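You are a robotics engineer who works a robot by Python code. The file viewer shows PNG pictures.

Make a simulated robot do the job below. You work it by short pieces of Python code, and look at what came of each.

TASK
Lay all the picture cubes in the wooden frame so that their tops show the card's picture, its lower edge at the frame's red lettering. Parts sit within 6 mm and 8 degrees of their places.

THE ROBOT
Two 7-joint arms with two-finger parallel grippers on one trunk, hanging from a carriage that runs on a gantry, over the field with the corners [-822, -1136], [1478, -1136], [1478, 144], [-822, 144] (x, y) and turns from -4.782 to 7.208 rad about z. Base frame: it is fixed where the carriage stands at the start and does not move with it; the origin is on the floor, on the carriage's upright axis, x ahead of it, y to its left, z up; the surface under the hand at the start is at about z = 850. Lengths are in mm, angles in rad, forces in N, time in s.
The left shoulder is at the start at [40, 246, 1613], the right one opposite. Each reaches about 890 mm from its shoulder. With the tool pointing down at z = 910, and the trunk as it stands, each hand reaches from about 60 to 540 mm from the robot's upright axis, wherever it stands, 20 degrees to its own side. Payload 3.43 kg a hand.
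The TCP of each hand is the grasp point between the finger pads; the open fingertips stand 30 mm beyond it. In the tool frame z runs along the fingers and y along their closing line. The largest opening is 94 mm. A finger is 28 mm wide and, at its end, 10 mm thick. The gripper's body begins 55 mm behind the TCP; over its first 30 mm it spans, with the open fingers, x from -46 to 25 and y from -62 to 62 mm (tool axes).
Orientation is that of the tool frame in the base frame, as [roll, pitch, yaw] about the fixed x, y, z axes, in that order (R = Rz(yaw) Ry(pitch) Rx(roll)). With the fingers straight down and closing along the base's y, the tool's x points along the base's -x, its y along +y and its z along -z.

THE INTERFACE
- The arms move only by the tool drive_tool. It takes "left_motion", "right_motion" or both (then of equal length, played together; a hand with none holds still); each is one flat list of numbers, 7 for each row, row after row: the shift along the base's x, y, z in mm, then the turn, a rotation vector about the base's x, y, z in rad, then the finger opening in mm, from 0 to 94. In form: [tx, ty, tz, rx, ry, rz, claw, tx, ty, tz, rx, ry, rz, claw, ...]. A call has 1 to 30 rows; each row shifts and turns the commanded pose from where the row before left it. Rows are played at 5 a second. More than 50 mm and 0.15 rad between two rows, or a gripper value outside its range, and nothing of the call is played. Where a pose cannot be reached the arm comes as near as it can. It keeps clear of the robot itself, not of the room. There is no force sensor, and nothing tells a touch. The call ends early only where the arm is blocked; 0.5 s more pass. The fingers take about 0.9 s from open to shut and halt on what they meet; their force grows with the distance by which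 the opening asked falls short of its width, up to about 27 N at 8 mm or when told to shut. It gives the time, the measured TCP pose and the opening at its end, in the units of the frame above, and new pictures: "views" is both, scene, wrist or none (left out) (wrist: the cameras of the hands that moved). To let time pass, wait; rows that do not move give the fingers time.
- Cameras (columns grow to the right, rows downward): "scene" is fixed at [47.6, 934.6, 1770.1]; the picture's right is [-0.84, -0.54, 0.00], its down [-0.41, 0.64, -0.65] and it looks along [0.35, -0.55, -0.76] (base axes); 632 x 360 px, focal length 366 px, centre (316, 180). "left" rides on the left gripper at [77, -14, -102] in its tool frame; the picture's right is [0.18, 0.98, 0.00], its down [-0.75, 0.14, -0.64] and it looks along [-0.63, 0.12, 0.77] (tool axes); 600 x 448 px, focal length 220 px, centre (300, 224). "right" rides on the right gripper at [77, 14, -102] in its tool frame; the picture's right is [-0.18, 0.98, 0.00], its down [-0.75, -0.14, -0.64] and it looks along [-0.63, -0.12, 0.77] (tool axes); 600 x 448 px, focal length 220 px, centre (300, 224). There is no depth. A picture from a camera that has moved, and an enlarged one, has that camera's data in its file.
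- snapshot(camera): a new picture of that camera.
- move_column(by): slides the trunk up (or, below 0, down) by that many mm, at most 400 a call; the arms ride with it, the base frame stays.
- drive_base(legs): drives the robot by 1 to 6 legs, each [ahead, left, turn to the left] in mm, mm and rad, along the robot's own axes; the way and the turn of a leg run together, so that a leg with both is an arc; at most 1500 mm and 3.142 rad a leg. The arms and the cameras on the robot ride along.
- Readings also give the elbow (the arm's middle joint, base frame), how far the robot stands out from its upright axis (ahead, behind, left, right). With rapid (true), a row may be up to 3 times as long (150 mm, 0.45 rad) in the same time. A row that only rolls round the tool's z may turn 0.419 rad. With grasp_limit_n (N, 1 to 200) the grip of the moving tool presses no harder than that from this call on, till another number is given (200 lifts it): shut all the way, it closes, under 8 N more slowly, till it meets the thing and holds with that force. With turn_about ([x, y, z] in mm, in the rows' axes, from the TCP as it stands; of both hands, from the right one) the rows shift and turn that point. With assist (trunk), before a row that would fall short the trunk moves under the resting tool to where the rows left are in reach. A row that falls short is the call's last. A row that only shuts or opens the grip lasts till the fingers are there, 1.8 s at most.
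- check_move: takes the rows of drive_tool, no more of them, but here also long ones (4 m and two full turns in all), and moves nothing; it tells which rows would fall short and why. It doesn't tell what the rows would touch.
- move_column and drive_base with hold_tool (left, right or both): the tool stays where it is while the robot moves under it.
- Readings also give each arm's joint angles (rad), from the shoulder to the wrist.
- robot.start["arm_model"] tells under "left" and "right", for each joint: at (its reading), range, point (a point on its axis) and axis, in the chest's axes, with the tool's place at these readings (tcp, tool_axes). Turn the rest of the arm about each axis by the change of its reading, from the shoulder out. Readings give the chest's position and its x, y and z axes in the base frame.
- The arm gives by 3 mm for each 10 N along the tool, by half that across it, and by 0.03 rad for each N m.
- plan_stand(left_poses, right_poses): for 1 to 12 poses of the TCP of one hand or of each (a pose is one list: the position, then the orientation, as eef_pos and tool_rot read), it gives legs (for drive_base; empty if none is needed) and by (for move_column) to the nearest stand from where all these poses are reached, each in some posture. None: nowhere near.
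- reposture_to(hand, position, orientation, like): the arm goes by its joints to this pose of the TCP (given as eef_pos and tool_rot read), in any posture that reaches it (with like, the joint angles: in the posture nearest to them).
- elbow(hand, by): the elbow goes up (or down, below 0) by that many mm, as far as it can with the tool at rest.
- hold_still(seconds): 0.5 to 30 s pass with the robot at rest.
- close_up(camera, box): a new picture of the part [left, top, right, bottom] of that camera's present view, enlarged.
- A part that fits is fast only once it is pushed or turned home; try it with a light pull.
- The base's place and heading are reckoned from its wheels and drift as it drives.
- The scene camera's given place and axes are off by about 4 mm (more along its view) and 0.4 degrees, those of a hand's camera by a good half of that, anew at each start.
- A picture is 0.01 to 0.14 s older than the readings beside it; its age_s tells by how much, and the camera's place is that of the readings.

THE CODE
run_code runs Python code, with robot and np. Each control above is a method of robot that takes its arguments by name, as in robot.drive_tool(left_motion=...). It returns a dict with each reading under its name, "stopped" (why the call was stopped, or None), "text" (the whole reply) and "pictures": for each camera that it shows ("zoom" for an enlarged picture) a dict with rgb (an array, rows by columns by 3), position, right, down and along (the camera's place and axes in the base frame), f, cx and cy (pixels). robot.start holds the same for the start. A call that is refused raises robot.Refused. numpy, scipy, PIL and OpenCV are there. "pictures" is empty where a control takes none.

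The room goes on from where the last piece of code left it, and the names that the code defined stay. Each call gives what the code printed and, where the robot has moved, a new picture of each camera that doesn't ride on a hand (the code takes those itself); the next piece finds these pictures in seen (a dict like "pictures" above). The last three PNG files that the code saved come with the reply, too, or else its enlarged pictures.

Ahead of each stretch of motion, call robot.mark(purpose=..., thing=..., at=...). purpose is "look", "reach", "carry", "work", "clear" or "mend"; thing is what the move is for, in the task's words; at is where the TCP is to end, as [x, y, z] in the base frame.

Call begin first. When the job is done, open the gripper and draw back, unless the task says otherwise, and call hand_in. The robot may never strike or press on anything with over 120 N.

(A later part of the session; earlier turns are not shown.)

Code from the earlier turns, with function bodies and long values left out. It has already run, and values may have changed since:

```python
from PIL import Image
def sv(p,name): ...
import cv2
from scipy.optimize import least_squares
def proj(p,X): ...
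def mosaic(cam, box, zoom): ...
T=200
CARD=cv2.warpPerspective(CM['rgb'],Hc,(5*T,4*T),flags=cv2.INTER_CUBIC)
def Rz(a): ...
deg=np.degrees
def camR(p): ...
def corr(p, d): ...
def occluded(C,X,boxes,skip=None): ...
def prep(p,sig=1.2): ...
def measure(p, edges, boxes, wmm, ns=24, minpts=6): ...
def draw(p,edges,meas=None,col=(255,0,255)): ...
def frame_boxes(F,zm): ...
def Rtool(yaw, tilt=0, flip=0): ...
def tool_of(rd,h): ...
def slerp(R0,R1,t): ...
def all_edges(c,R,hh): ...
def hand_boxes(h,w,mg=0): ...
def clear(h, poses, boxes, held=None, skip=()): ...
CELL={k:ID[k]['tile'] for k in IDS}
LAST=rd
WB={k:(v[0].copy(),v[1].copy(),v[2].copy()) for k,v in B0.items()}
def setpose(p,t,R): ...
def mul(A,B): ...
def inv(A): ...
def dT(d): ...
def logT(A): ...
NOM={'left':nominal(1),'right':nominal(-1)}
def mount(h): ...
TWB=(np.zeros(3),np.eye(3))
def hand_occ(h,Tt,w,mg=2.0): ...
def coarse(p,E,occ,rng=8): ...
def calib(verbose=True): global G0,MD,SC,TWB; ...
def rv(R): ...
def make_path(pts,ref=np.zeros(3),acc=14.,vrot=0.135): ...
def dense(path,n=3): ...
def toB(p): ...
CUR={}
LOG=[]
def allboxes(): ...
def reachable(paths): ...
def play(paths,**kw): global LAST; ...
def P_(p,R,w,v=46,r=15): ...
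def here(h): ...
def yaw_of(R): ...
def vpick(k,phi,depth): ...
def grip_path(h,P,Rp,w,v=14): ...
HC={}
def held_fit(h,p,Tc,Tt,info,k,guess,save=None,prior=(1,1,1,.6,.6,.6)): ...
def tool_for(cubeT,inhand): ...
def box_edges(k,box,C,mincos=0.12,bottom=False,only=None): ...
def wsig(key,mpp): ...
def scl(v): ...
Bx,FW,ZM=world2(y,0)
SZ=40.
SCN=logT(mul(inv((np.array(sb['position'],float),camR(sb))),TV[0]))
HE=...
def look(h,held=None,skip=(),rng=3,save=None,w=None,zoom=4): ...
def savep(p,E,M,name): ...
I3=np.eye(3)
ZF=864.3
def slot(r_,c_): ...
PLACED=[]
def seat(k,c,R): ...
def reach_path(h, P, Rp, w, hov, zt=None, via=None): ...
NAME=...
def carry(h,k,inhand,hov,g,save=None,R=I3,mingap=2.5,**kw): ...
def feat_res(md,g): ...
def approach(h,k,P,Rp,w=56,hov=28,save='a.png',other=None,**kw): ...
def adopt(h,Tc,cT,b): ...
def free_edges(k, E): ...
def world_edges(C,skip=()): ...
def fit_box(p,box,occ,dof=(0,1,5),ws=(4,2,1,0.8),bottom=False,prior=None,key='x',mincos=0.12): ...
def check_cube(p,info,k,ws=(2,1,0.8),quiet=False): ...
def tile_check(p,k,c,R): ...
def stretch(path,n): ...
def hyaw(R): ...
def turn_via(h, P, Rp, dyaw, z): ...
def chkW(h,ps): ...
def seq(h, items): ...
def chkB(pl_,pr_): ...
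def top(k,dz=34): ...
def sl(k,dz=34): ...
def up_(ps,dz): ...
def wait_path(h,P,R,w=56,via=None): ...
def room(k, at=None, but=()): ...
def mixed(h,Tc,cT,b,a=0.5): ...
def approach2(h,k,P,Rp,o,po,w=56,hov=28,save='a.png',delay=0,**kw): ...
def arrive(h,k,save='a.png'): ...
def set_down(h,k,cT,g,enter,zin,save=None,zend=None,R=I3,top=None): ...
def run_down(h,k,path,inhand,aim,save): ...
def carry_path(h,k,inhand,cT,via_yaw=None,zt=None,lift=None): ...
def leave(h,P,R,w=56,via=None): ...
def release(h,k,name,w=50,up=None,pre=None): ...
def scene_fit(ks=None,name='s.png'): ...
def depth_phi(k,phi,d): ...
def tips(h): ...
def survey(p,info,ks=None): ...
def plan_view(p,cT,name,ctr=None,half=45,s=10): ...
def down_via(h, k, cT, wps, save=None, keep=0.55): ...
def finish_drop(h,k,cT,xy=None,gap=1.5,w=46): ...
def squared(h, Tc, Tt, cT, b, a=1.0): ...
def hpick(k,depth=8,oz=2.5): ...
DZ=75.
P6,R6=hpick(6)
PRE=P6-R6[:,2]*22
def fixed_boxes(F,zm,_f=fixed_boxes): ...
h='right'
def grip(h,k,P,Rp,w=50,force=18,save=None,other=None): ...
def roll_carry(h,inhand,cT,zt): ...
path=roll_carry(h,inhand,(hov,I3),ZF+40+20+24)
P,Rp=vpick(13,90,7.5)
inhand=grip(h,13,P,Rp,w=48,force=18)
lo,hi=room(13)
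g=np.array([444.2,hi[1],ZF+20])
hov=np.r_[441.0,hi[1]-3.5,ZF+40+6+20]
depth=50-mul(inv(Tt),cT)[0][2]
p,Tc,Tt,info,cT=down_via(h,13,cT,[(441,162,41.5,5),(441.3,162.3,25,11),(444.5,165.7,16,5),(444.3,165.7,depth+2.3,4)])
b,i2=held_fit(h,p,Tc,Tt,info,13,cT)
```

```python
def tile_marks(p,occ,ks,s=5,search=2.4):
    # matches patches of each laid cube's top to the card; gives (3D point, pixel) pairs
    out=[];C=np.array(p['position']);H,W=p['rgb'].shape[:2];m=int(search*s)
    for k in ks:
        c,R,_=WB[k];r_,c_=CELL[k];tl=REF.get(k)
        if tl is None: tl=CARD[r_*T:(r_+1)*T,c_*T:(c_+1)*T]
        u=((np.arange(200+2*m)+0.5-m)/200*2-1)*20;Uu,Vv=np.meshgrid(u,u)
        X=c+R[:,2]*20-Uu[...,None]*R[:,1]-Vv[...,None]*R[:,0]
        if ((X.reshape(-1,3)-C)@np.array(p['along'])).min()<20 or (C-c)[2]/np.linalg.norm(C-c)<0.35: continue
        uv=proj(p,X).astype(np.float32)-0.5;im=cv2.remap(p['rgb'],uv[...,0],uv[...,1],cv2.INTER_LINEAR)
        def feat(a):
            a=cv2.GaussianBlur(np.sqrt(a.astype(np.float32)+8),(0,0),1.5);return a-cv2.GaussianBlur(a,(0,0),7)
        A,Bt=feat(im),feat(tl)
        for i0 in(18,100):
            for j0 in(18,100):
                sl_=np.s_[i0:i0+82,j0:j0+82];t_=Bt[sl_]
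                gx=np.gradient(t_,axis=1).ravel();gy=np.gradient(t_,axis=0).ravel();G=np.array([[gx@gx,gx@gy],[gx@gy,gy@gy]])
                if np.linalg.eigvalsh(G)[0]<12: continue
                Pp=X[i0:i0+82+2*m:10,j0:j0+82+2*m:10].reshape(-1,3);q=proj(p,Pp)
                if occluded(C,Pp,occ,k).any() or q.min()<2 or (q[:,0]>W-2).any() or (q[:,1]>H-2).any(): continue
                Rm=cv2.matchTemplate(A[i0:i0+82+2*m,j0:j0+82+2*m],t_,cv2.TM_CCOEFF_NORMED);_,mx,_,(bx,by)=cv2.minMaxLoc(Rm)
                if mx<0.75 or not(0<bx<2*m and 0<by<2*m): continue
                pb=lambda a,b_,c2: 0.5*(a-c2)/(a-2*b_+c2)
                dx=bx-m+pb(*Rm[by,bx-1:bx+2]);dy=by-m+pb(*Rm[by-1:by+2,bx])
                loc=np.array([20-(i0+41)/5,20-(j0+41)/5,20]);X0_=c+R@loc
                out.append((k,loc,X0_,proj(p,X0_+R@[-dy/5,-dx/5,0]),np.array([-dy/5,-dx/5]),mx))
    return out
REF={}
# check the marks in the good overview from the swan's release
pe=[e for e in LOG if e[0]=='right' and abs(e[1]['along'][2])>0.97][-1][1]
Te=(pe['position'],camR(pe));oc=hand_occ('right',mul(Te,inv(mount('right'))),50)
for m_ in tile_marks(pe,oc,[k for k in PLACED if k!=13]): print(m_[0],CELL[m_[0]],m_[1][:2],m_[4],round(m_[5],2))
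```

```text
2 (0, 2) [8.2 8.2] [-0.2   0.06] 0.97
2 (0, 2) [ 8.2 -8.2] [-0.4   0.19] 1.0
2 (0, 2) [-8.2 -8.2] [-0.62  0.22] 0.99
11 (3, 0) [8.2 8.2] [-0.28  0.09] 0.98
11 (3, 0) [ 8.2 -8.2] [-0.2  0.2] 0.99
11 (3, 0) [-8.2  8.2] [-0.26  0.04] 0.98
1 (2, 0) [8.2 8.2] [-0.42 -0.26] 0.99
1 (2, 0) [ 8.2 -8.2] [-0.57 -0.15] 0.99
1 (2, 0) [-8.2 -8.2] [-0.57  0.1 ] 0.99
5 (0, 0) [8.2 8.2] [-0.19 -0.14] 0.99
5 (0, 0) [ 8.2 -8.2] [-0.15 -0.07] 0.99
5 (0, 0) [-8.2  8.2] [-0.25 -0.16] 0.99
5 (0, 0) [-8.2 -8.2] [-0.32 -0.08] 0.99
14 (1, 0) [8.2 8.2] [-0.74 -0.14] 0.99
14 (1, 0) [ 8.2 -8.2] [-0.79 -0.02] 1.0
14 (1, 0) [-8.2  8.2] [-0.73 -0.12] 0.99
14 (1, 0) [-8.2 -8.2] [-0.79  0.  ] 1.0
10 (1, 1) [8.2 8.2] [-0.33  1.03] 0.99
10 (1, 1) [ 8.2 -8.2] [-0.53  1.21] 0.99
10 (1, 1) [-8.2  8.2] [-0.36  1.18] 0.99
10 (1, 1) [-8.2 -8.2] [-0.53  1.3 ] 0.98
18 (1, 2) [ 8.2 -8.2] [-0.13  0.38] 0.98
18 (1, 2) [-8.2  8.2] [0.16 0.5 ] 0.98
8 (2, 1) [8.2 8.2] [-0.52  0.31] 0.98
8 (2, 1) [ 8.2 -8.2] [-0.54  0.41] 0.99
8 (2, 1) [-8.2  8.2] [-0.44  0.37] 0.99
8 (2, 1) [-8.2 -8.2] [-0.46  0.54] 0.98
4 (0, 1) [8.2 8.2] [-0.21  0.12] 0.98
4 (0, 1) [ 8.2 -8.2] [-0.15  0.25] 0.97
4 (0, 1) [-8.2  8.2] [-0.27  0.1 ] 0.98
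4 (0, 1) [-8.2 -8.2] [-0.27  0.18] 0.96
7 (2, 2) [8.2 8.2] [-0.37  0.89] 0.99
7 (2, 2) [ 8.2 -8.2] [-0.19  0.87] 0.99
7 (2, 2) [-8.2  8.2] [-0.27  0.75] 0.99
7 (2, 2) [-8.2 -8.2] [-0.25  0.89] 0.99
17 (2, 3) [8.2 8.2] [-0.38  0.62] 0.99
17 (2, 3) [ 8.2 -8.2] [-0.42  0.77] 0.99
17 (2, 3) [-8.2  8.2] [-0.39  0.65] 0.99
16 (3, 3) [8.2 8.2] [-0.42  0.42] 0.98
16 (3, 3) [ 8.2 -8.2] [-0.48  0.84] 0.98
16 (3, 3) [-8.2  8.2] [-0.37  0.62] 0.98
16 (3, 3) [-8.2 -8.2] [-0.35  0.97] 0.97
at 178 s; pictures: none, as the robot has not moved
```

```python
TM=tile_marks(pe,oc,[k for k in PLACED if k!=13])
def cardxy(k,loc): return np.array([1,CELL[k][0]+0.5-loc[0]/40,CELL[k][1]+0.5-loc[1]/40])
good=[m for m in TM if m[0] in(2,11,5,8,4,17,16,1)]
CB=np.linalg.lstsq(np.array([cardxy(m[0],m[1]) for m in good]),np.array([m[4] for m in good]),rcond=None)[0];print(CB)
def update_from_marks(TM,verbose=True):
    for k in sorted({m[0] for m in TM}):
        ms=[m for m in TM if m[0]==k]
        if len(ms)<2: continue
        A=np.vstack([[[1,0,-m[1][1]],[0,1,m[1][0]]] for m in ms]+[[[0,0,8]]]);d=np.r_[np.concatenate([m[4]-cardxy(k,m[1])@CB for m in ms]),0]
        x_=np.linalg.lstsq(A,d,rcond=None)[0];c,R,_=WB[k];seat(k,c+R@[x_[0],x_[1],0],Rz(x_[2])@R)
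        if verbose: print(' ',k,CELL[k],WB[k][0][:2],'yaw %.2f'%yaw_of(WB[k][1]),'shift',x_[:2],'off grid',(WB[k][0]-slot(*CELL[k]))[:2])
update_from_marks(TM)
def fit_cam(p,h,w,held=None,skip=(),rng=6):
    T0=(np.array(p['position']),camR(p));Tc=T0
    def ctx(Tc):
        Tt=mul(Tc,inv(mount(h)));occ={**{k:b for k,b in WB.items() if k not in skip},**frame_boxes(FW,ZM),**hand_occ(h,Tt,w)}
        if held is not None:
            c,R=mul(Tc,held);occ['held']=(c,R,np.full(3,SZ/2+1.5))
        return world_edges(Tc[0],skip),occ
    prep(p)
    E,occ=ctx(Tc);TM=tile_marks(p,occ,[k for k in PLACED if k not in skip],search=3.0)
    if rng and len(TM)<8: Tc=(Tc[0]+coarse(p,E,occ,rng),Tc[1])
    for it,wm in enumerate((2.0,1.1,0.7)):
        E,occ=ctx(Tc);M=measure(setpose(p,*Tc),E,occ,wm);ED={e[0]:e[1:3] for e in E}
        if it==1: TM=tile_marks(setpose(p,*Tc),occ,[k for k in PLACED if k not in skip])
        X=np.vstack([ED[m[0]][0]+m[1][:,None]*(ED[m[0]][1]-ED[m[0]][0]) for m in M]);UV=np.vstack([m[2] for m in M])
        N=np.vstack([np.tile(m[3]*m[4],(len(m[1]),1)) for m in M]);sg=np.concatenate([np.full(len(m[1]),wsig(m[0],m[4])+0.04) for m in M])
        if it==0 and len(TM)>=8: sg=sg*4
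        if TM:
            XM=np.array([m[2]+WB[m[0]][1]@np.r_[cardxy(m[0],m[1])@CB,0] for m in TM]);UM=np.array([m[3] for m in TM]);mp=((XM-Tc[0])@Tc[1][:,2]/p['f'])[:,None]
        def f(d):
            T_=mul(Tc,dT(d));q=setpose(p,*T_);r=((proj(q,X)-UV)*N).sum(1)/sg
            rm_=((proj(q,XM)-UM)*mp/0.22).ravel() if TM else []
            return np.r_[r,rm_,logT(mul(inv(T0),T_))/[1.2,1.2,1.2,.16,.16,.16]]
        s=least_squares(f,np.zeros(6),loss='cauchy' if wm<1.5 else 'soft_l1');Tc=mul(Tc,dT(s.x))
    res=s.fun[:len(sg)]*sg;cov=np.linalg.inv(s.jac.T@s.jac)
    own=np.concatenate([[str(m[0][0])]*len(m[1]) for m in M])
    bad={str(o):round(float(np.median(np.abs(res[own==o]))),2) for o in set(own) if np.median(np.abs(res[own==o]))>0.3}
    bad['marks']=len(TM)
    return Tc,dict(n=len(M)+len(TM),med=float(np.median(np.abs(res))),sd=np.sqrt(np.diag(cov)),cov=cov,M=M,E=E,occ=occ,bad=bad)
HE.pop()
p,Tc,Tt,info=look(h,held=HC[h]);cT=mul(Tc,HC[h]);CUR[h]=Tt
print(cT[0]-[0,0,ZF+20],deg(rv(cT[1])),tips(h))
plan_view(p,cT,'a.png',ctr=np.array([480,140]),half=75,s=6)
```

```text
[[-0.25 -0.27]
 [-0.04  0.09]
 [-0.02  0.21]]
  1 (2, 0) [483.79 206.95] yaw -0.05 shift [-0.14 -0.13] off grid [-0.36  0.43]
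  2 (0, 2) [565.83 123.22] yaw 0.19 shift [-0.06 -0.12] off grid [-0.52 -1.1 ]
  4 (0, 1) [566.5  165.08] yaw 0.34 shift [0.08 0.08] off grid [ 0.15 -0.34]
  5 (0, 0) [567.02 205.93] yaw 0.21 shift [0.05 0.01] off grid [ 0.67 -0.59]
  7 (2, 2) [485.56 127.16] yaw -0.29 shift [0.13 0.39] off grid [1.41 2.84]
  8 (2, 1) [484.98 167.09] yaw -0.11 shift [-0.11  0.15] off grid [0.83 1.67]
  10 (1, 1) [524.98 167.05] yaw -0.06 shift [-0.1   1.01] off grid [-0.27  1.63]
  11 (3, 0) [443.32 205.75] yaw -0.27 shift [ 0.15 -0.02] off grid [ 0.27 -0.78]
  14 (1, 0) [524.57 207.02] yaw 0.03 shift [-0.45 -0.03] off grid [-0.67  0.5 ]
  16 (3, 3) [442.55  81.27] yaw -0.28 shift [ 0.05 -0.04] off grid [-0.5  -1.95]
  17 (2, 3) [484.16  87.16] yaw -0.07 shift [0.02 0.03] off grid [0.01 3.94]
  18 (1, 2) [525.87 126.38] yaw 0.51 shift [0.38 0.07] off grid [0.62 2.06]
look: seen-aim [-1.41 -0.21  1.45] [-0.21  0.09 -0.09] seen-reading [0.25 1.48 1.75] n 46 med 0.12 {'11': 0.5, 'marks': 25}
[444.65 166.63  10.03] [-0.14 -0.2  -0.1 ] 2.721240813384725
at 178 s; pictures: a.png
```

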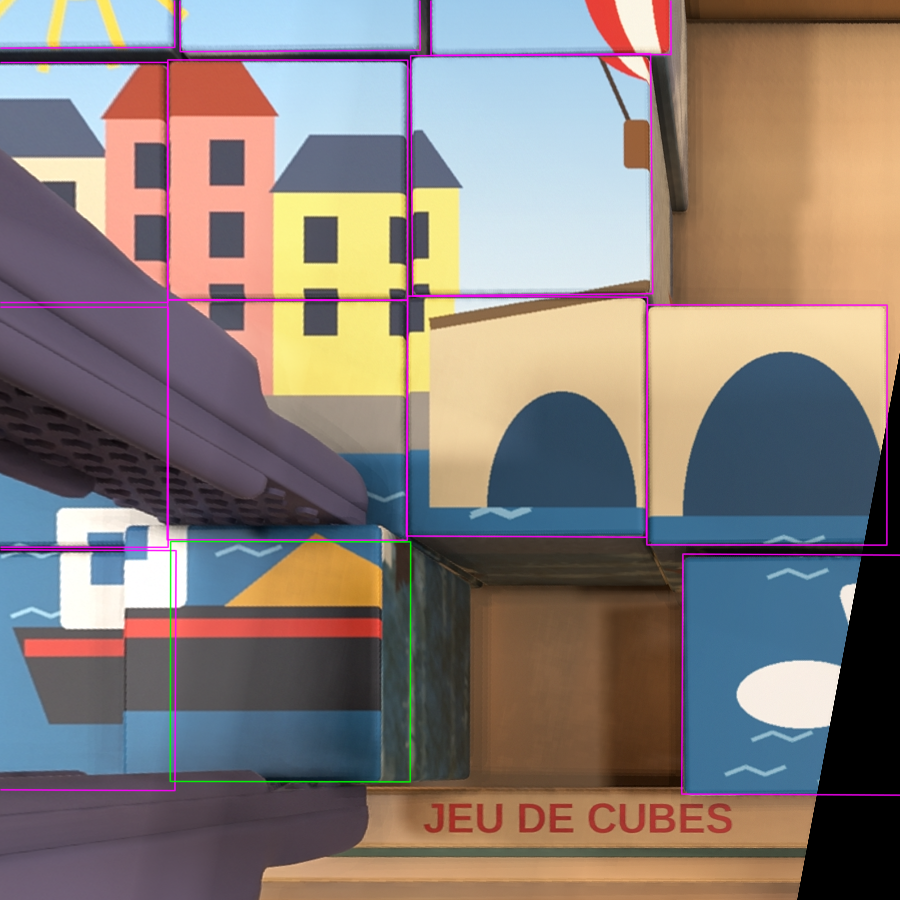

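```python
seat(11,WB[11][0]+[0,0.9,0],WB[11][1])
def after(h,k):
    p,Tc,Tt,info=look(h,skip=(k,),rng=2);CUR[h]=Tt
    TM=tile_marks(p,{**info['occ'],k:WB[k]},PLACED)
    old={j:WB[j][0].copy() for j in PLACED};update_from_marks(TM,False)
    if sum(m[0]==k for m in TM)<2:
        b=check_cube(p,info,k)
        if b is not None: seat(k,b[0],b[1])
    for j in PLACED:
        d=(WB[j][0]-old[j])[:2]
        if j==k or np.abs(d).max()>0.4: print(' ',j,CELL[j],WB[j][0][:2],'yaw %.2f'%yaw_of(WB[j][1]),'shift',d,'off grid',(WB[j][0]-slot(*CELL[j]))[:2],'marks',sum(m[0]==j for m in TM))
    return p,Tc,Tt,info
p,Tc,Tt,info=finish_drop(h,13,cT,[444.3,166.3])
plan_view(p,None,'b.png',ctr=np.array([480,140]),half=75,s=6)
P,Rp=vpick(19,0,7.5)
print(hyaw(Rp),hyaw(CUR[h][1]))
approach(h,19,P,Rp,w=50,hov=22,zt=ZF+40+20)
P,Rp=vpick(19,0,7.5)
inhand=grip(h,19,P,Rp,w=48,force=18)
lo,hi=room(19)
g=np.array([444.5,124.5,ZF+20]);hov=np.r_[441.0,(lo[1]+hi[1])/2,ZF+40+6+20]
path=carry_path(h,19,inhand,(hov,I3),via_yaw=-181);print(len(path),reachable({h:path}))
```

```text
release [(1.7, 'tip-1', 8), (2.9, 'tip1', 13), (3.1, 'tip-1', 13)]
right t 179.6 rows 5 reading-aim [-1.12 -0.18  0.37] [ 0.03 -0.1   0.11] w 46.1 q [-0.272, -0.019, -1.114, 1.363, 0.682, -1.164, -1.121]
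look: seen-aim [-0.95 -0.17  0.15] [ 0.04  0.01 -0.07] seen-reading [ 0.93 -0.79  0.58] n 49 med 0.10 {'7': 0.31, 'marks': 27}
  13 (3, 1) [444.37 165.95] yaw -0.05 shift [ 0.07 -0.35] off grid [1.32 0.53] marks 2
-178.8637656884179 89.82749285460581
reach 18 [(12.1, 'tip1', 13), (12.2, 'tip-1', 8), (12.2, 'tip-1', 7), (12.2, 'tip-1', 13), (12.3, 'tip1', 11)] every row is in reach
right t 183.4 rows 17 reading-aim [-0.08  0.66 -1.26] [ 0.25 -0.15 -0.03] w 50.3 q [-0.339, 0.7, -0.859, 1.773, -0.274, -0.997, -1.89]
look: seen-aim [0.65 1.   0.09] [ 0.26 -0.11 -0.23] seen-reading [-0.27  0.4   0.73] n 29 med 0.13 {'marks': 4}
cube 19 shift [0.14 0.14] yaw 1.18 n 6 of 6 med 0.15 sd [0.11 0.09 0.37]
grip [(3.9, 'tip1', 19), (4.0, 'tip-1', 19), (6.1, 'tip1', 20), (18.5, 'fin-1', 19), (18.5, 'fin1', 19), (18.5, 'fin1', 20)]
right t 185.6 rows 5 reading-aim [ 0.9  -0.59 -1.46] [0.12 0.2  0.17] w 39.2 q [-0.311, 0.663, -0.88, 1.682, -0.25, -0.956, -1.944]
look: seen-aim [ 0.77 -0.18 -0.82] [0.02 0.19 0.08] seen-reading [0.78 1.79 1.16] n 19 med 0.09 {'marks': 3}
gripped: cube moved [-0.55 -0.43] 0.64 n 6 med 0.06 in tool [-1.19  0.22 41.68] width 39.2
room x 442.4..445.5 ['wall', 7]  y 121.3..125.9 [16, 13]
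31 every row is in reach
at 186 s; pictures: scene, b.png, a.png
```

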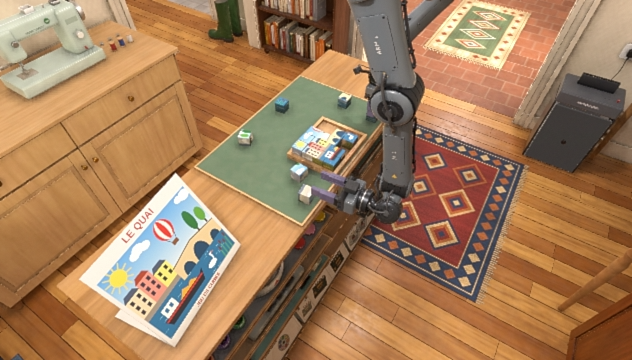

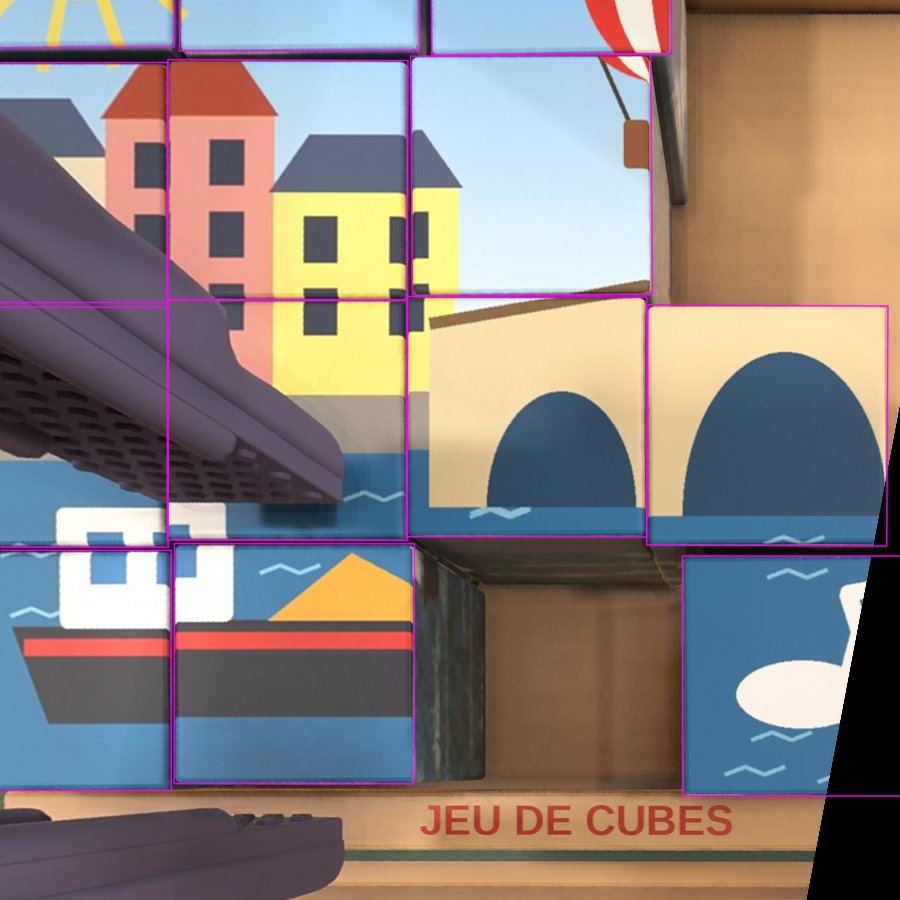

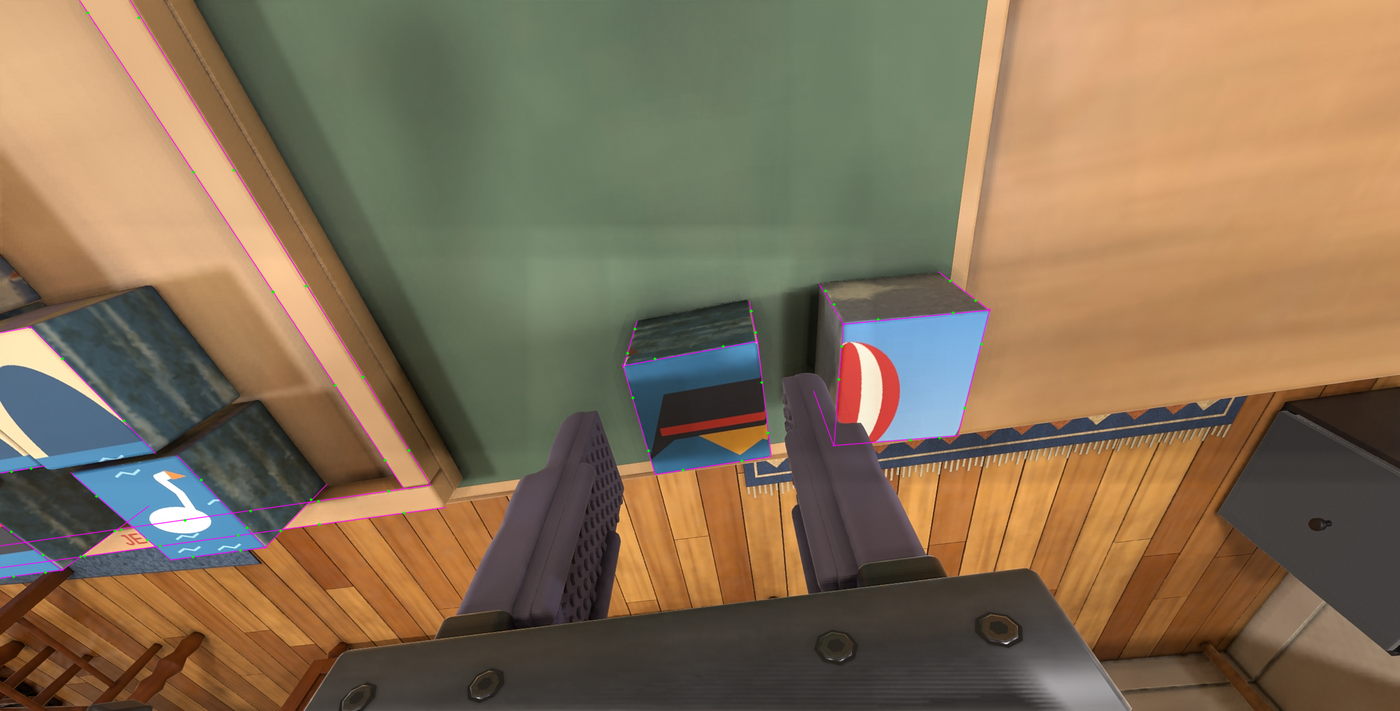

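```python
p,Tc,Tt,info,cT,b=carry(h,19,inhand,hov,g,via_yaw=-181)
tile_check(p,19,*b)
cT=squared(h,Tc,Tt,cT,b,0.7);depth=50-mul(inv(Tt),cT)[0][2]
plan_view(p,cT,'a.png',ctr=np.array([460,124]),half=70,s=7)
savep(p,info['E'],info['M'],'b.png')
```

```text
carry 31 [(6.0, 'held', 16), (6.0, 'held', 17), (6.0, 'held', 7), (6.0, 'held', 13), (6.0, 'held', 8), (19.3, 'held', 20)] every row is in reach
right t 192.1 rows 30 reading-aim [-0.75 -0.35  2.39] [-0.08 -0.08  0.56] w 39.2 q [-0.489, -0.103, -0.881, 1.525, 1.007, -1.045, -0.143]
look: seen-aim [-0.37 -0.75  1.06] [-0.09  0.02  0.35] seen-reading [-0.59 -1.78 -0.4 ] n 41 med 0.11 {'marks': 6}
held: moved [ 0.17  0.07 -0.25] [ 0.32 -0.69  0.  ] n 6 med 0.04 in tool [-1.35  0.28 41.94]
cube - aim [-0.38 -0.81  1.06] [-0.09  0.02  0.35] | refit [-0.22 -0.74  0.8 ] [ 0.23 -0.67  0.35]
tile match by quarter turns [0.78, -0.03, 0.18, 0.01]
held [440.73 122.84 931.18] [-0.12  0.02 -0.21] depth 8.1
at 192 s; pictures: scene, a.png, b.png
```

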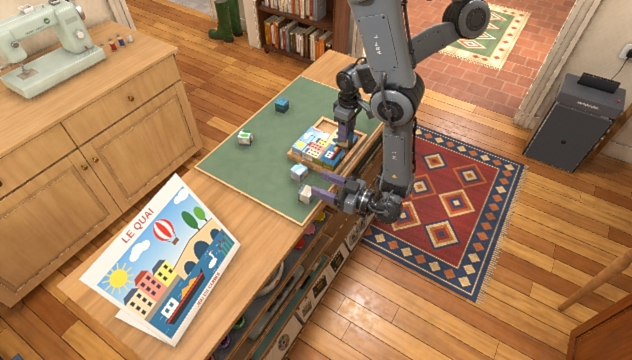

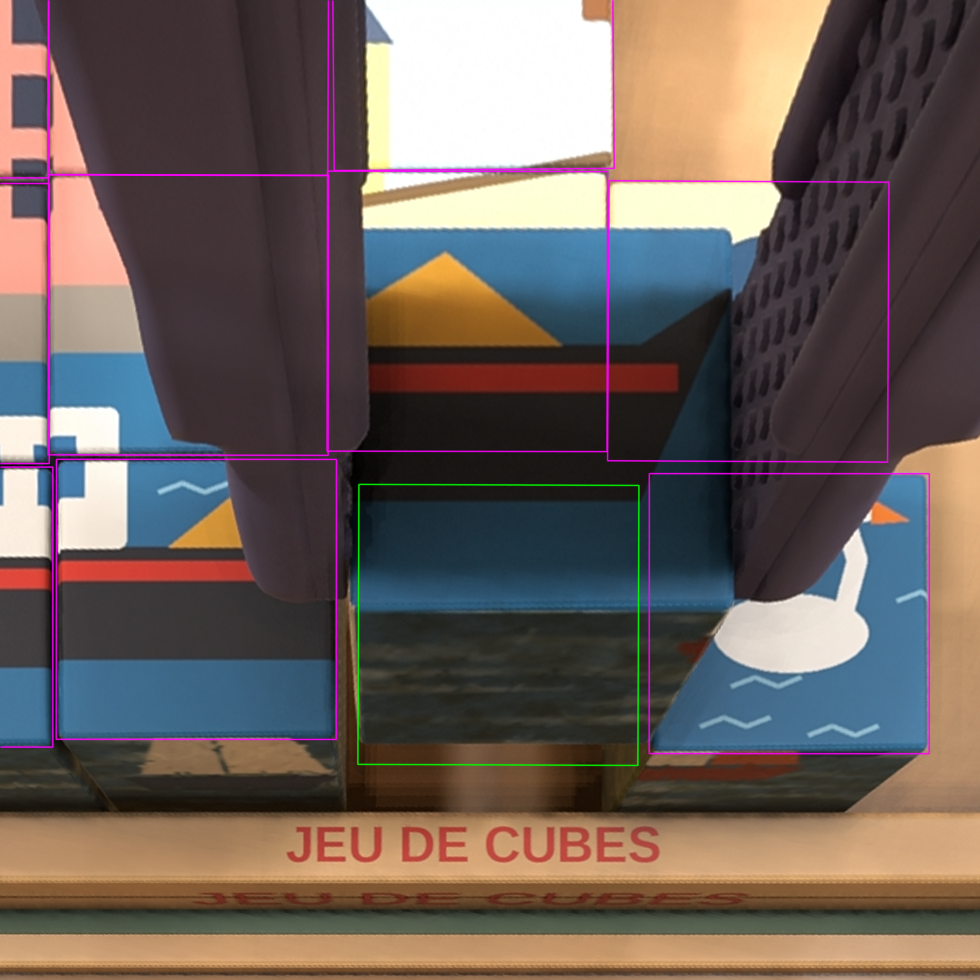

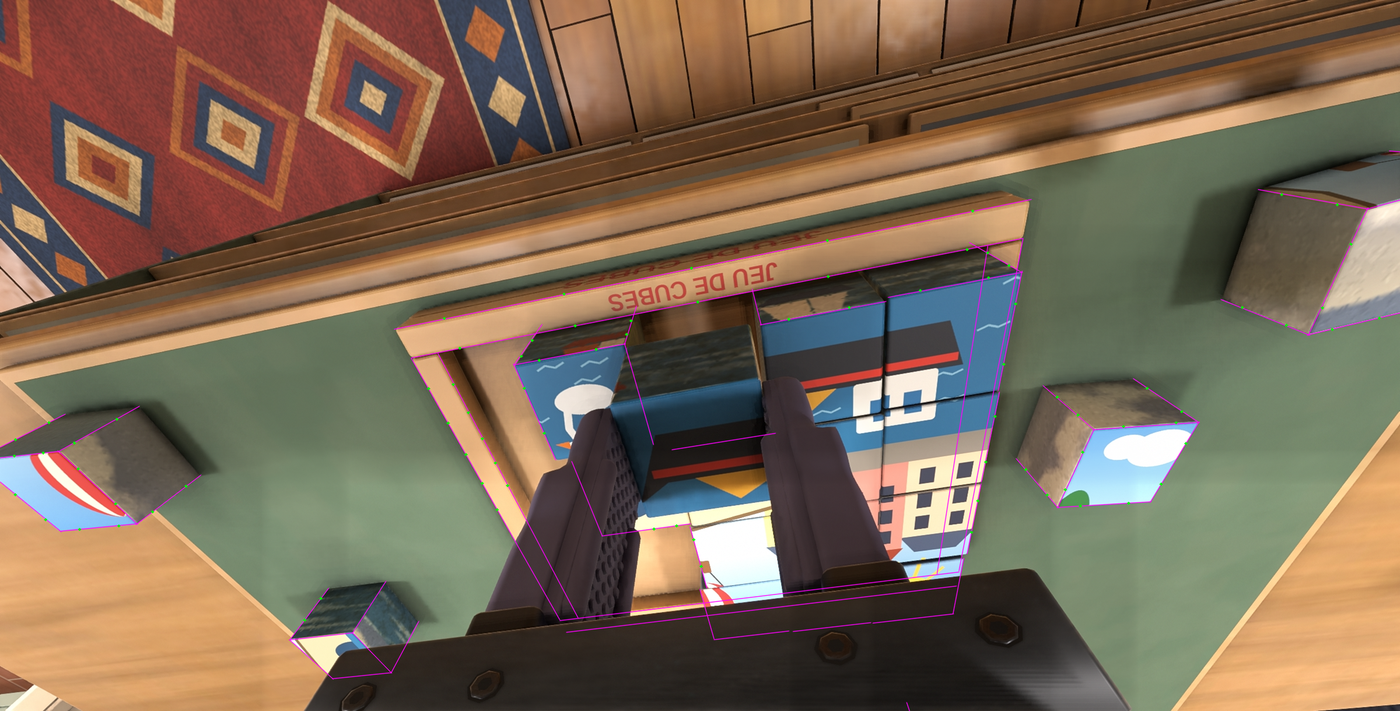

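```python
p,Tc,Tt,info,cT=down_via(h,19,cT,[(441,123.6,41.5,4),(441.2,123.6,26,10),(444.0,124.8,16,5),(443.9,125.0,depth+2.3,4)])
print('tips',tips(h))
plan_view(p,cT,'a.png',ctr=np.array([460,124]),half=70,s=7)
assert np.abs(cT[0][:2]-[443.9,125]).max()<1.7 and tips(h)<4.5
p,Tc,Tt,info=finish_drop(h,19,cT,(cT[0][:2]+[443.8,125])/2)
plan_view(p,None,'b.png',ctr=np.array([470,124]),half=100,s=4)
s=calib()
```

```text
down 9 [(0.3, 'held', 17), (0.9, 'held', 13), (1.5, 'held', 7), (1.5, 'held', 'fN'), (2.1, 'held', 16), (2.2, 'held', 8), (7.7, 'tip-1', 17), (8.9, 'tip-1', 7)] every row is in reach
right t 194.0 rows 8 reading-aim [-0.63  0.43 -2.33] [-0.11  0.02  0.21] w 39.2 q [-0.459, -0.12, -0.819, 1.393, 0.815, -0.988, 0.01]
look: seen-aim [ 0.08 -0.04 -1.26] [-0.05  0.01 -0.  ] seen-reading [ 0.5  -1.73  0.97] n 28 med 0.14 {'marks': 4}
cube - aim [ 0.07 -0.08 -1.26] [-0.17  0.03 -0.22]
tips 0.918840861333706
release [(1.5, 'tip1', 13), (1.6, 'tip-1', 16), (2.8, 'tip1', 19)]
right t 195.6 rows 5 reading-aim [0.37 1.73 1.63] [ 0.06 -0.1   0.09] w 46.3 q [-0.463, -0.11, -0.848, 1.431, 0.866, -1.014, -0.016]
look: seen-aim [0.04 1.18 0.75] [ 0.08 -0.03 -0.05] seen-reading [ 0.6  -0.17  0.19] n 33 med 0.14 {'marks': 8}
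  19 (3, 2) [444.1 124.8] yaw -0.01 shift [ 0.21 -0.16] off grid [1.05 0.48] marks 3
MD {'left': array([ 0.72,  0.3 , -2.12,  0.1 , -0.09,  0.11]), 'right': array([ 1.19,  0.28,  1.8 ,  0.07, -0.15, -0.08])} G [ 24.4  -64.27  21.54  39.18  13.74  28.63] W [ 1.65 -0.61 -3.58 -0.03 -0.02  0.02  0.05  0.43 -0.06] scale -0.0017 cost 154.1 517
at 196 s; pictures: scene, a.png, b.png
```

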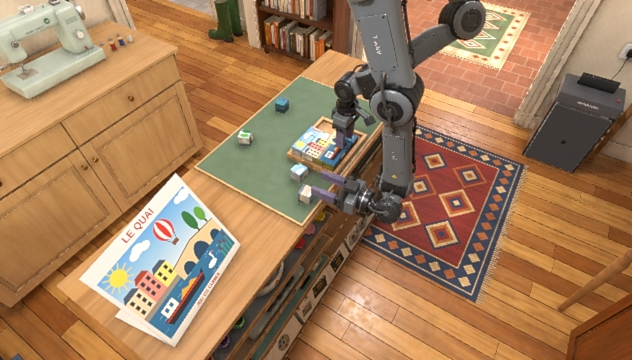

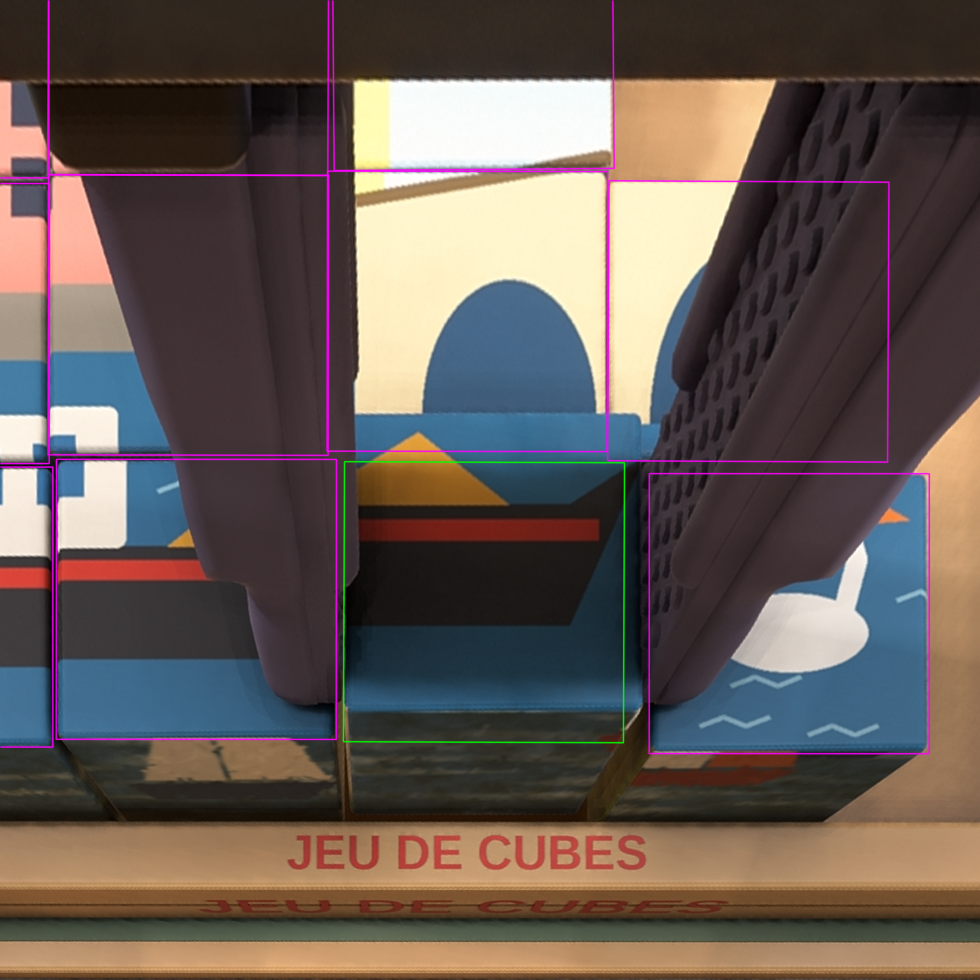

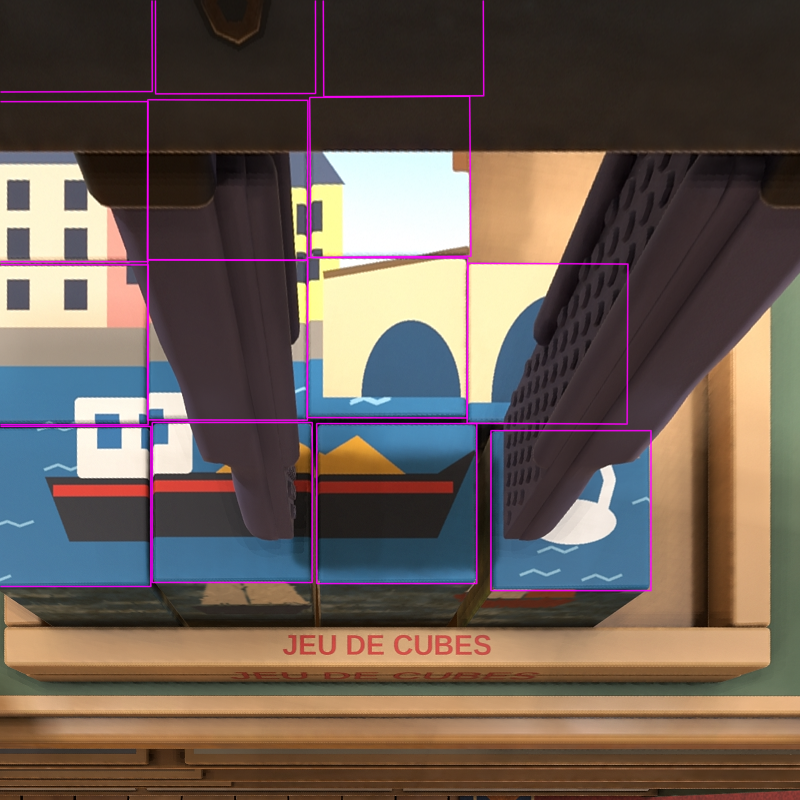

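```python
CUR[h]=mul(Tc,inv(mount(h)))
P20,R20=vpick(20,0,7.5)
Rr=up_(seq('right',[(top(20,66),-4),(top(20,42),-4),(top(20,110),-4),(sl(20,100),0),(sl(20,50),0),(sl(20,70),0),(top(12,70),4),(top(12,34),4),(top(12,110),4),(sl(12,100),90),(sl(12,34),90),(sl(12,70),90),(top(15,70),89),(top(15,42),89),(top(15,110),89),(sl(15,100),180),(sl(15,50),180),(np.array([500,-150,990.]),170)]),DZ)
Lw9=[(CUR['left'][0]+[60,0,60],CUR['left'][1]),(np.array([600,330,1060.]),slerp(CUR['left'][1],Rtool(-60),.5)),(top(9,70)+[0,0,DZ],Rtool(-60))]
print(chkB(Lw9,Rr))
ref=np.array([0,0,30.]);t0=CUR[h][0]+CUR[h][1]@ref
path=make_path([here(h),P_(t0+[0,-10,22]-CUR[h][1]@ref,CUR[h][1],52,r=18),P_(P20+[0,0,24+DZ],R20,52)],ref=ref)
print(len(path),clear(h,dense(path),allboxes())[:3],reachable({h:path}))
Lnow=mul(TWB,tool_of(LAST,'left'));print('left',Lnow[0],CUR['left'][0],PRE+[0,0,DZ])
print(clear('left',[(CUR['left'][0]-[0,0,z_],CUR['left'][1],54) for z_ in np.arange(0,DZ+1,5)],allboxes())[:5])
robot.mark(purpose='reach',thing='picture cube (balloon)',at=toB(P20))
play({h:path})
S=corr(mosaic('scene',[270,150,380,225],6),SCN)
bb,i2=fit_box(S,WB[6],{},ws=(2.5,1.5,1.2));print(bb[0]-WB[6][0],i2['n'],i2['med'])
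E=box_edges(6,WB[6],S['position'])
for n_,c,Rb,hh in hand_boxes('left',54)[:4]: E+=all_edges(CUR['left'][0]+CUR['left'][1]@c,CUR['left'][1]@Rb,hh)
Image.fromarray(draw(S,E)).resize((1320,900),Image.LANCZOS).save('a.png')
```

```text
every row is in reach
12 [(12.5, 'tip1', 13), (12.6, 'tip-1', 16), (12.6, 'tip-1', 19)] every row is in reach
left [381.82 344.01 951.22] [381.47 344.32 951.9 ] [381.47 344.32 951.9 ]
[(7.5, 'fin-1', 'mat'), (8.5, 'tip-1', 'mat'), (8.5, 'tip1', 'mat'), (11.2, 'fin1', 'mat'), (14.0, 'tip-1', 6)]
right t 198.2 rows 11 reading-aim [-0.69  0.27 -0.43] [0.36 0.07 0.33] w 52.1 q [-0.864, -0.126, 0.134, 2.063, -0.072, -1.194, -0.056]
[ 0.25 -0.04  0.  ] 5 0.09695979381210533
at 198 s; pictures: scene, a.png
```

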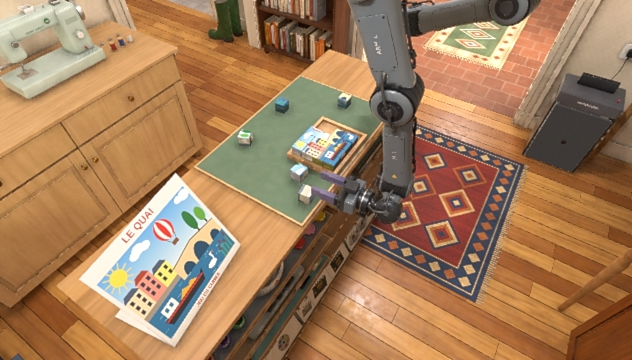

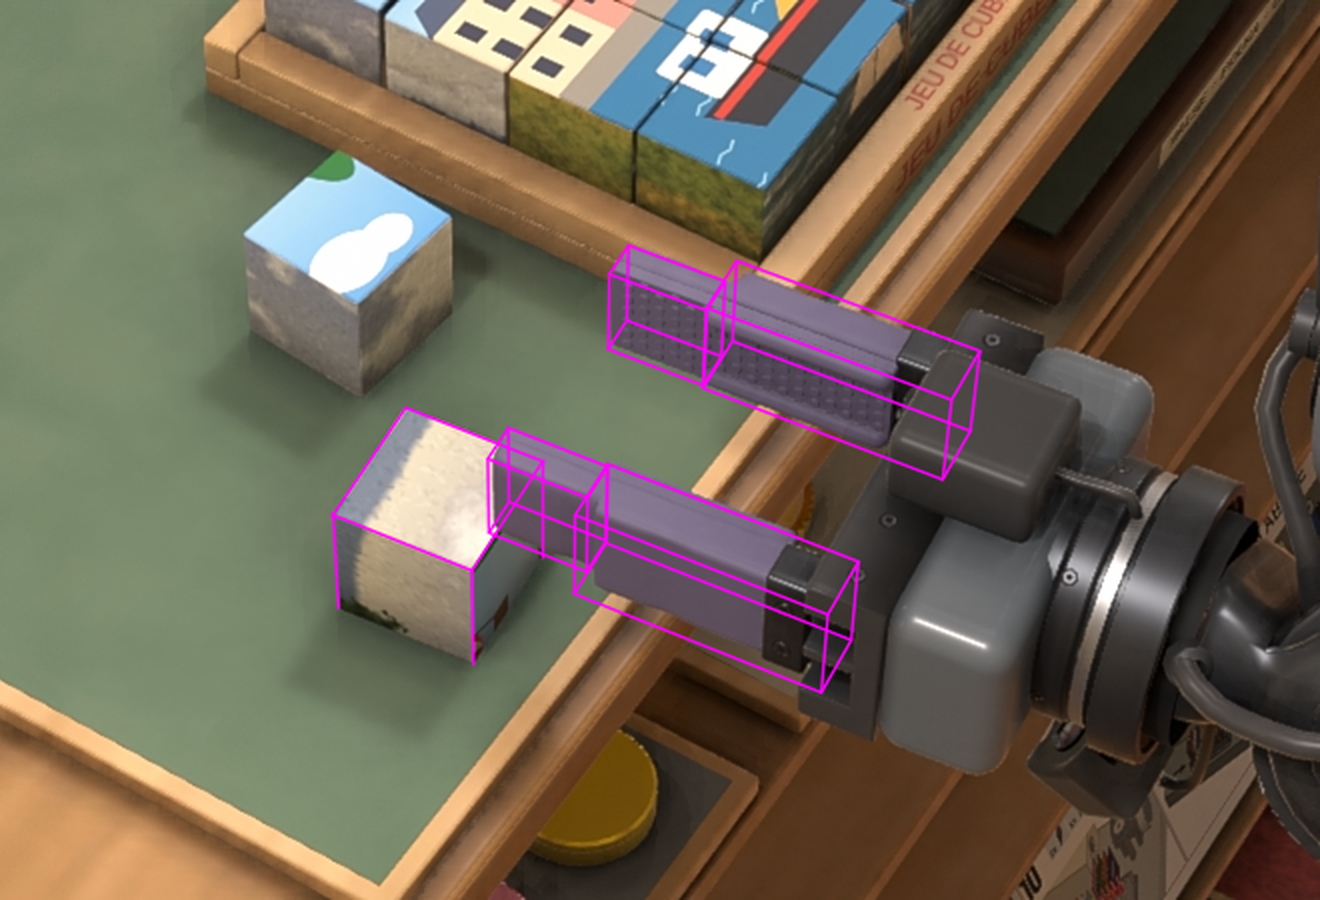

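```python
robot.mark(purpose='reach',thing='picture cube (%s)'%NAME[6],at=toB(P6))
rd=robot.move_column(by=-DZ);LAST=rd;print(rd['text'])
for h_ in('left','right'):
    CUR[h_]=(CUR[h_][0]-[0,0,DZ],CUR[h_][1]);t_,R=mul(TWB,tool_of(rd,h_));print(h_,t_-CUR[h_][0],deg(rv(R@CUR[h_][1].T)))
pl_=robot.snapshot(camera='left')['pictures']['left'];Tl=mul(mul(TWB,(np.array(pl_['position']),camR(pl_))),inv(NOM['left']));print(Tl[0]-CUR['left'][0])
S=corr(mosaic('scene',[270,150,380,225],6),SCN)
E=box_edges(6,WB[6],S['position'])
for n_,c,Rb,hh in hand_boxes('left',54)[:4]: E+=all_edges(CUR['left'][0]+CUR['left'][1]@c,CUR['left'][1]@Rb,hh)
Image.fromarray(draw(S,E)).resize((1320,900),Image.LANCZOS).save('a.png')
sv(pl_,'b.png')
```

```text
time: 199.6
left_eef_pos: [379.8, 344.1, 881.0]
left_tool_rot: [2.315, 1.564, 2.418]
left_width: 54.3
left_joint angles: [-0.461, -0.133, 0.091, 0.428, 0.75, 1.623, 0.668]
left_elbow: [240.4, 305.3, 1224.7]
right_eef_pos: [443.3, -164.4, 944.6]
right_tool_rot: [3.137, -0.001, 3.077]
right_width: 52.1
right_joint angles: [-0.866, -0.126, 0.136, 2.065, -0.075, -1.194, -0.054]
right_elbow: [125.4, -110.0, 1296.4]
trunk travel left (down, up): [-691.0, 90.0]
robot x, y, heading: [320.1, 99.5, -0.004]
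stands out: [276.0, 270.0, 311.0, 314.0]
chest position: [321.5, 99.6, 1538.9]
chest axes: [[1.0, -0.003, 0.0002], [0.003, 1.0, 0.0], [-0.0002, 0.0, 1.0]]
left [-0.03 -0.24  0.32] [0.23 0.27 0.14]
right [-0.06 -0.57  0.17] [0.24 0.02 0.15]
[ 0.7  -0.73  0.52]
at 200 s; pictures: scene, a.png, b.png
```

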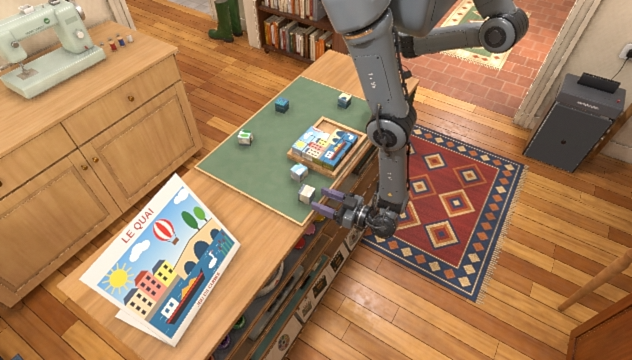

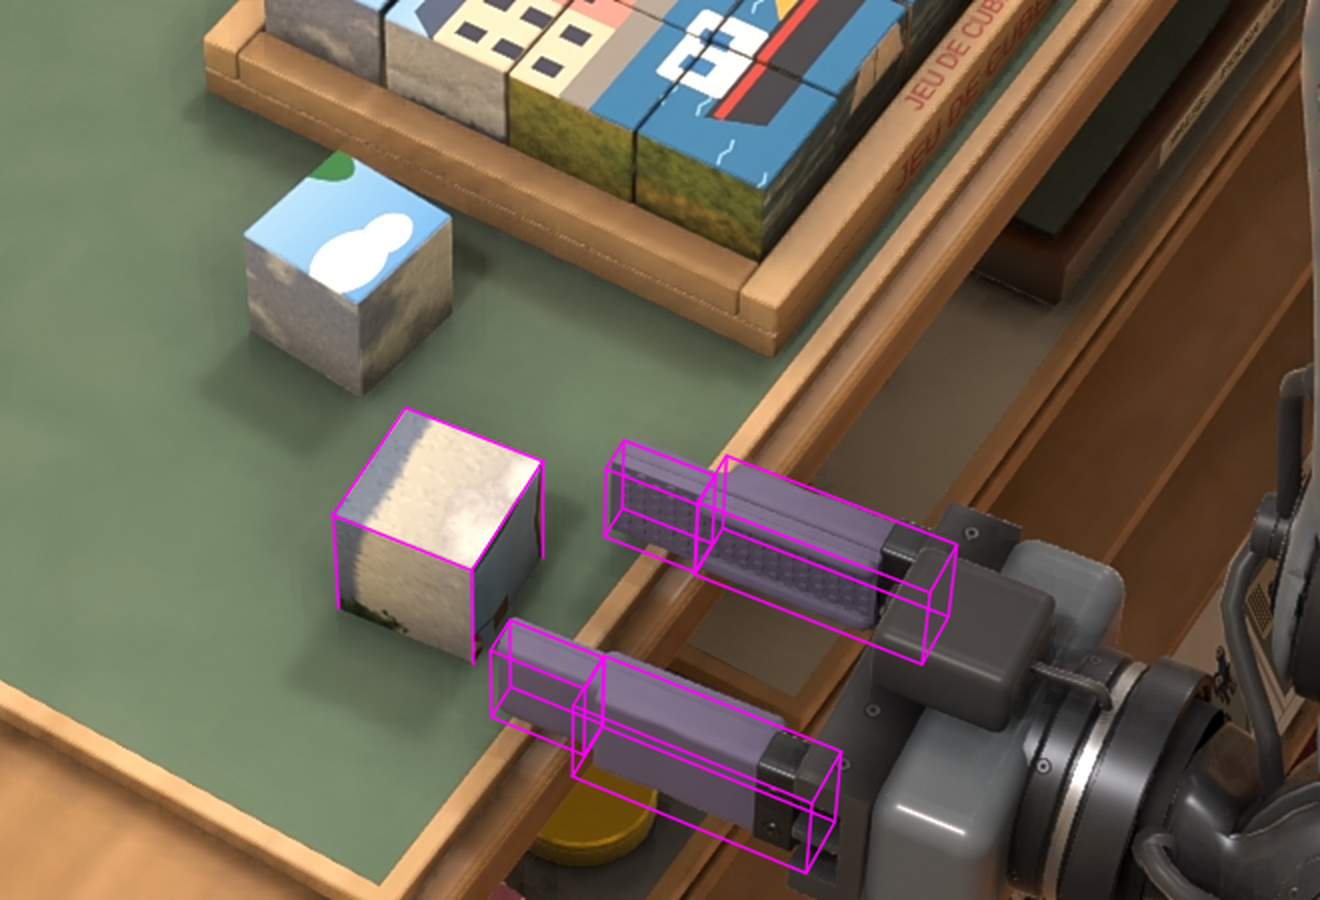

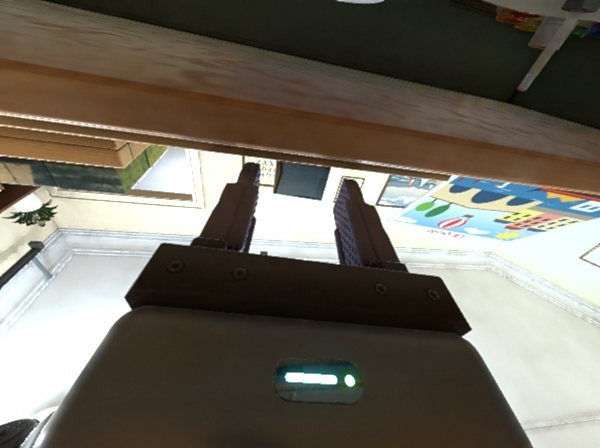

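```python
h='left';k=6
P6,R6=hpick(6,8.3)
CUR[h]=(CUR[h][0]+[0.3,-0.5,0.4],CUR[h][1])
path=grip_path(h,P6,R6,50);print(clear(h,dense(path[:-1]),allboxes())[:6],reachable({h:path}))
play({h:path},grasp_limit_n=24)
assert 37<LAST['left_width']<41
c6=WB[6][0].copy();inhand=mul(inv(CUR[h]),WB[6][:2]);inhand=(inhand[0]*[1,0,1],inhand[1]);HC[h]=mul(inv(mount(h)),inhand);print(inhand)
lo,hi=room(6)
g=np.array([525.0,84.0,ZF+20]);hov=np.r_[527.3,80.0,ZF+40+8+20]
R0=mul(CUR[h],inhand)[1];zt=962
pts=[here(h),P_(*tool_for((np.r_[c6[:2]-[4,0],zt],R0),inhand),0,v=30,r=35),P_(*tool_for((np.r_[hov[:2],zt],I3),inhand),0,r=16),P_(*tool_for((hov,I3),inhand),0,v=16)]
path=make_path(pts,ref=inhand[0]);print(len(path),clear(h,dense(path),allboxes(),held=inhand,skip=(6,))[:8],reachable({h:path}))
S=corr(mosaic('scene',[270,150,380,225],6),SCN)
Image.fromarray(draw(S,box_edges(6,WB[6],S['position']))).resize((1320,900),Image.LANCZOS).save('a.png')
```

```text
[(5.0, 'tip-1', 6), (5.0, 'tip1', 6), (7.5, 'fin-1', 'mat'), (7.5, 'fin1', 'mat'), (8.5, 'tip-1', 'mat'), (8.5, 'tip1', 'mat')] every row is in reach
left t 201.2 rows 5 reading-aim [-0.41 -0.18 -0.37] [-0.06  0.01 -0.03] w 39.2 q [-0.447, -0.124, 0.049, 0.461, 0.794, 1.562, 0.703]
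(array([ 2.5,  0. , 41.7]), array([[-0.,  1.,  0.],
       [ 1.,  0.,  0.],
       [ 0.,  0., -1.]]))
room x 524.2..567.0 [17, 'wall']  y 41.6..86.3 ['wall', 18]
24 [(0.0, 'held', 'mat'), (7.5, 'fin-1', 'mat'), (7.5, 'fin1', 'mat'), (8.0, 'held', 'table'), (8.0, 'held', 7), (8.0, 'held', 18), (8.0, 'held', 17), (8.0, 'held', 2)] every row is in reach
at 201 s; pictures: scene, a.png
```

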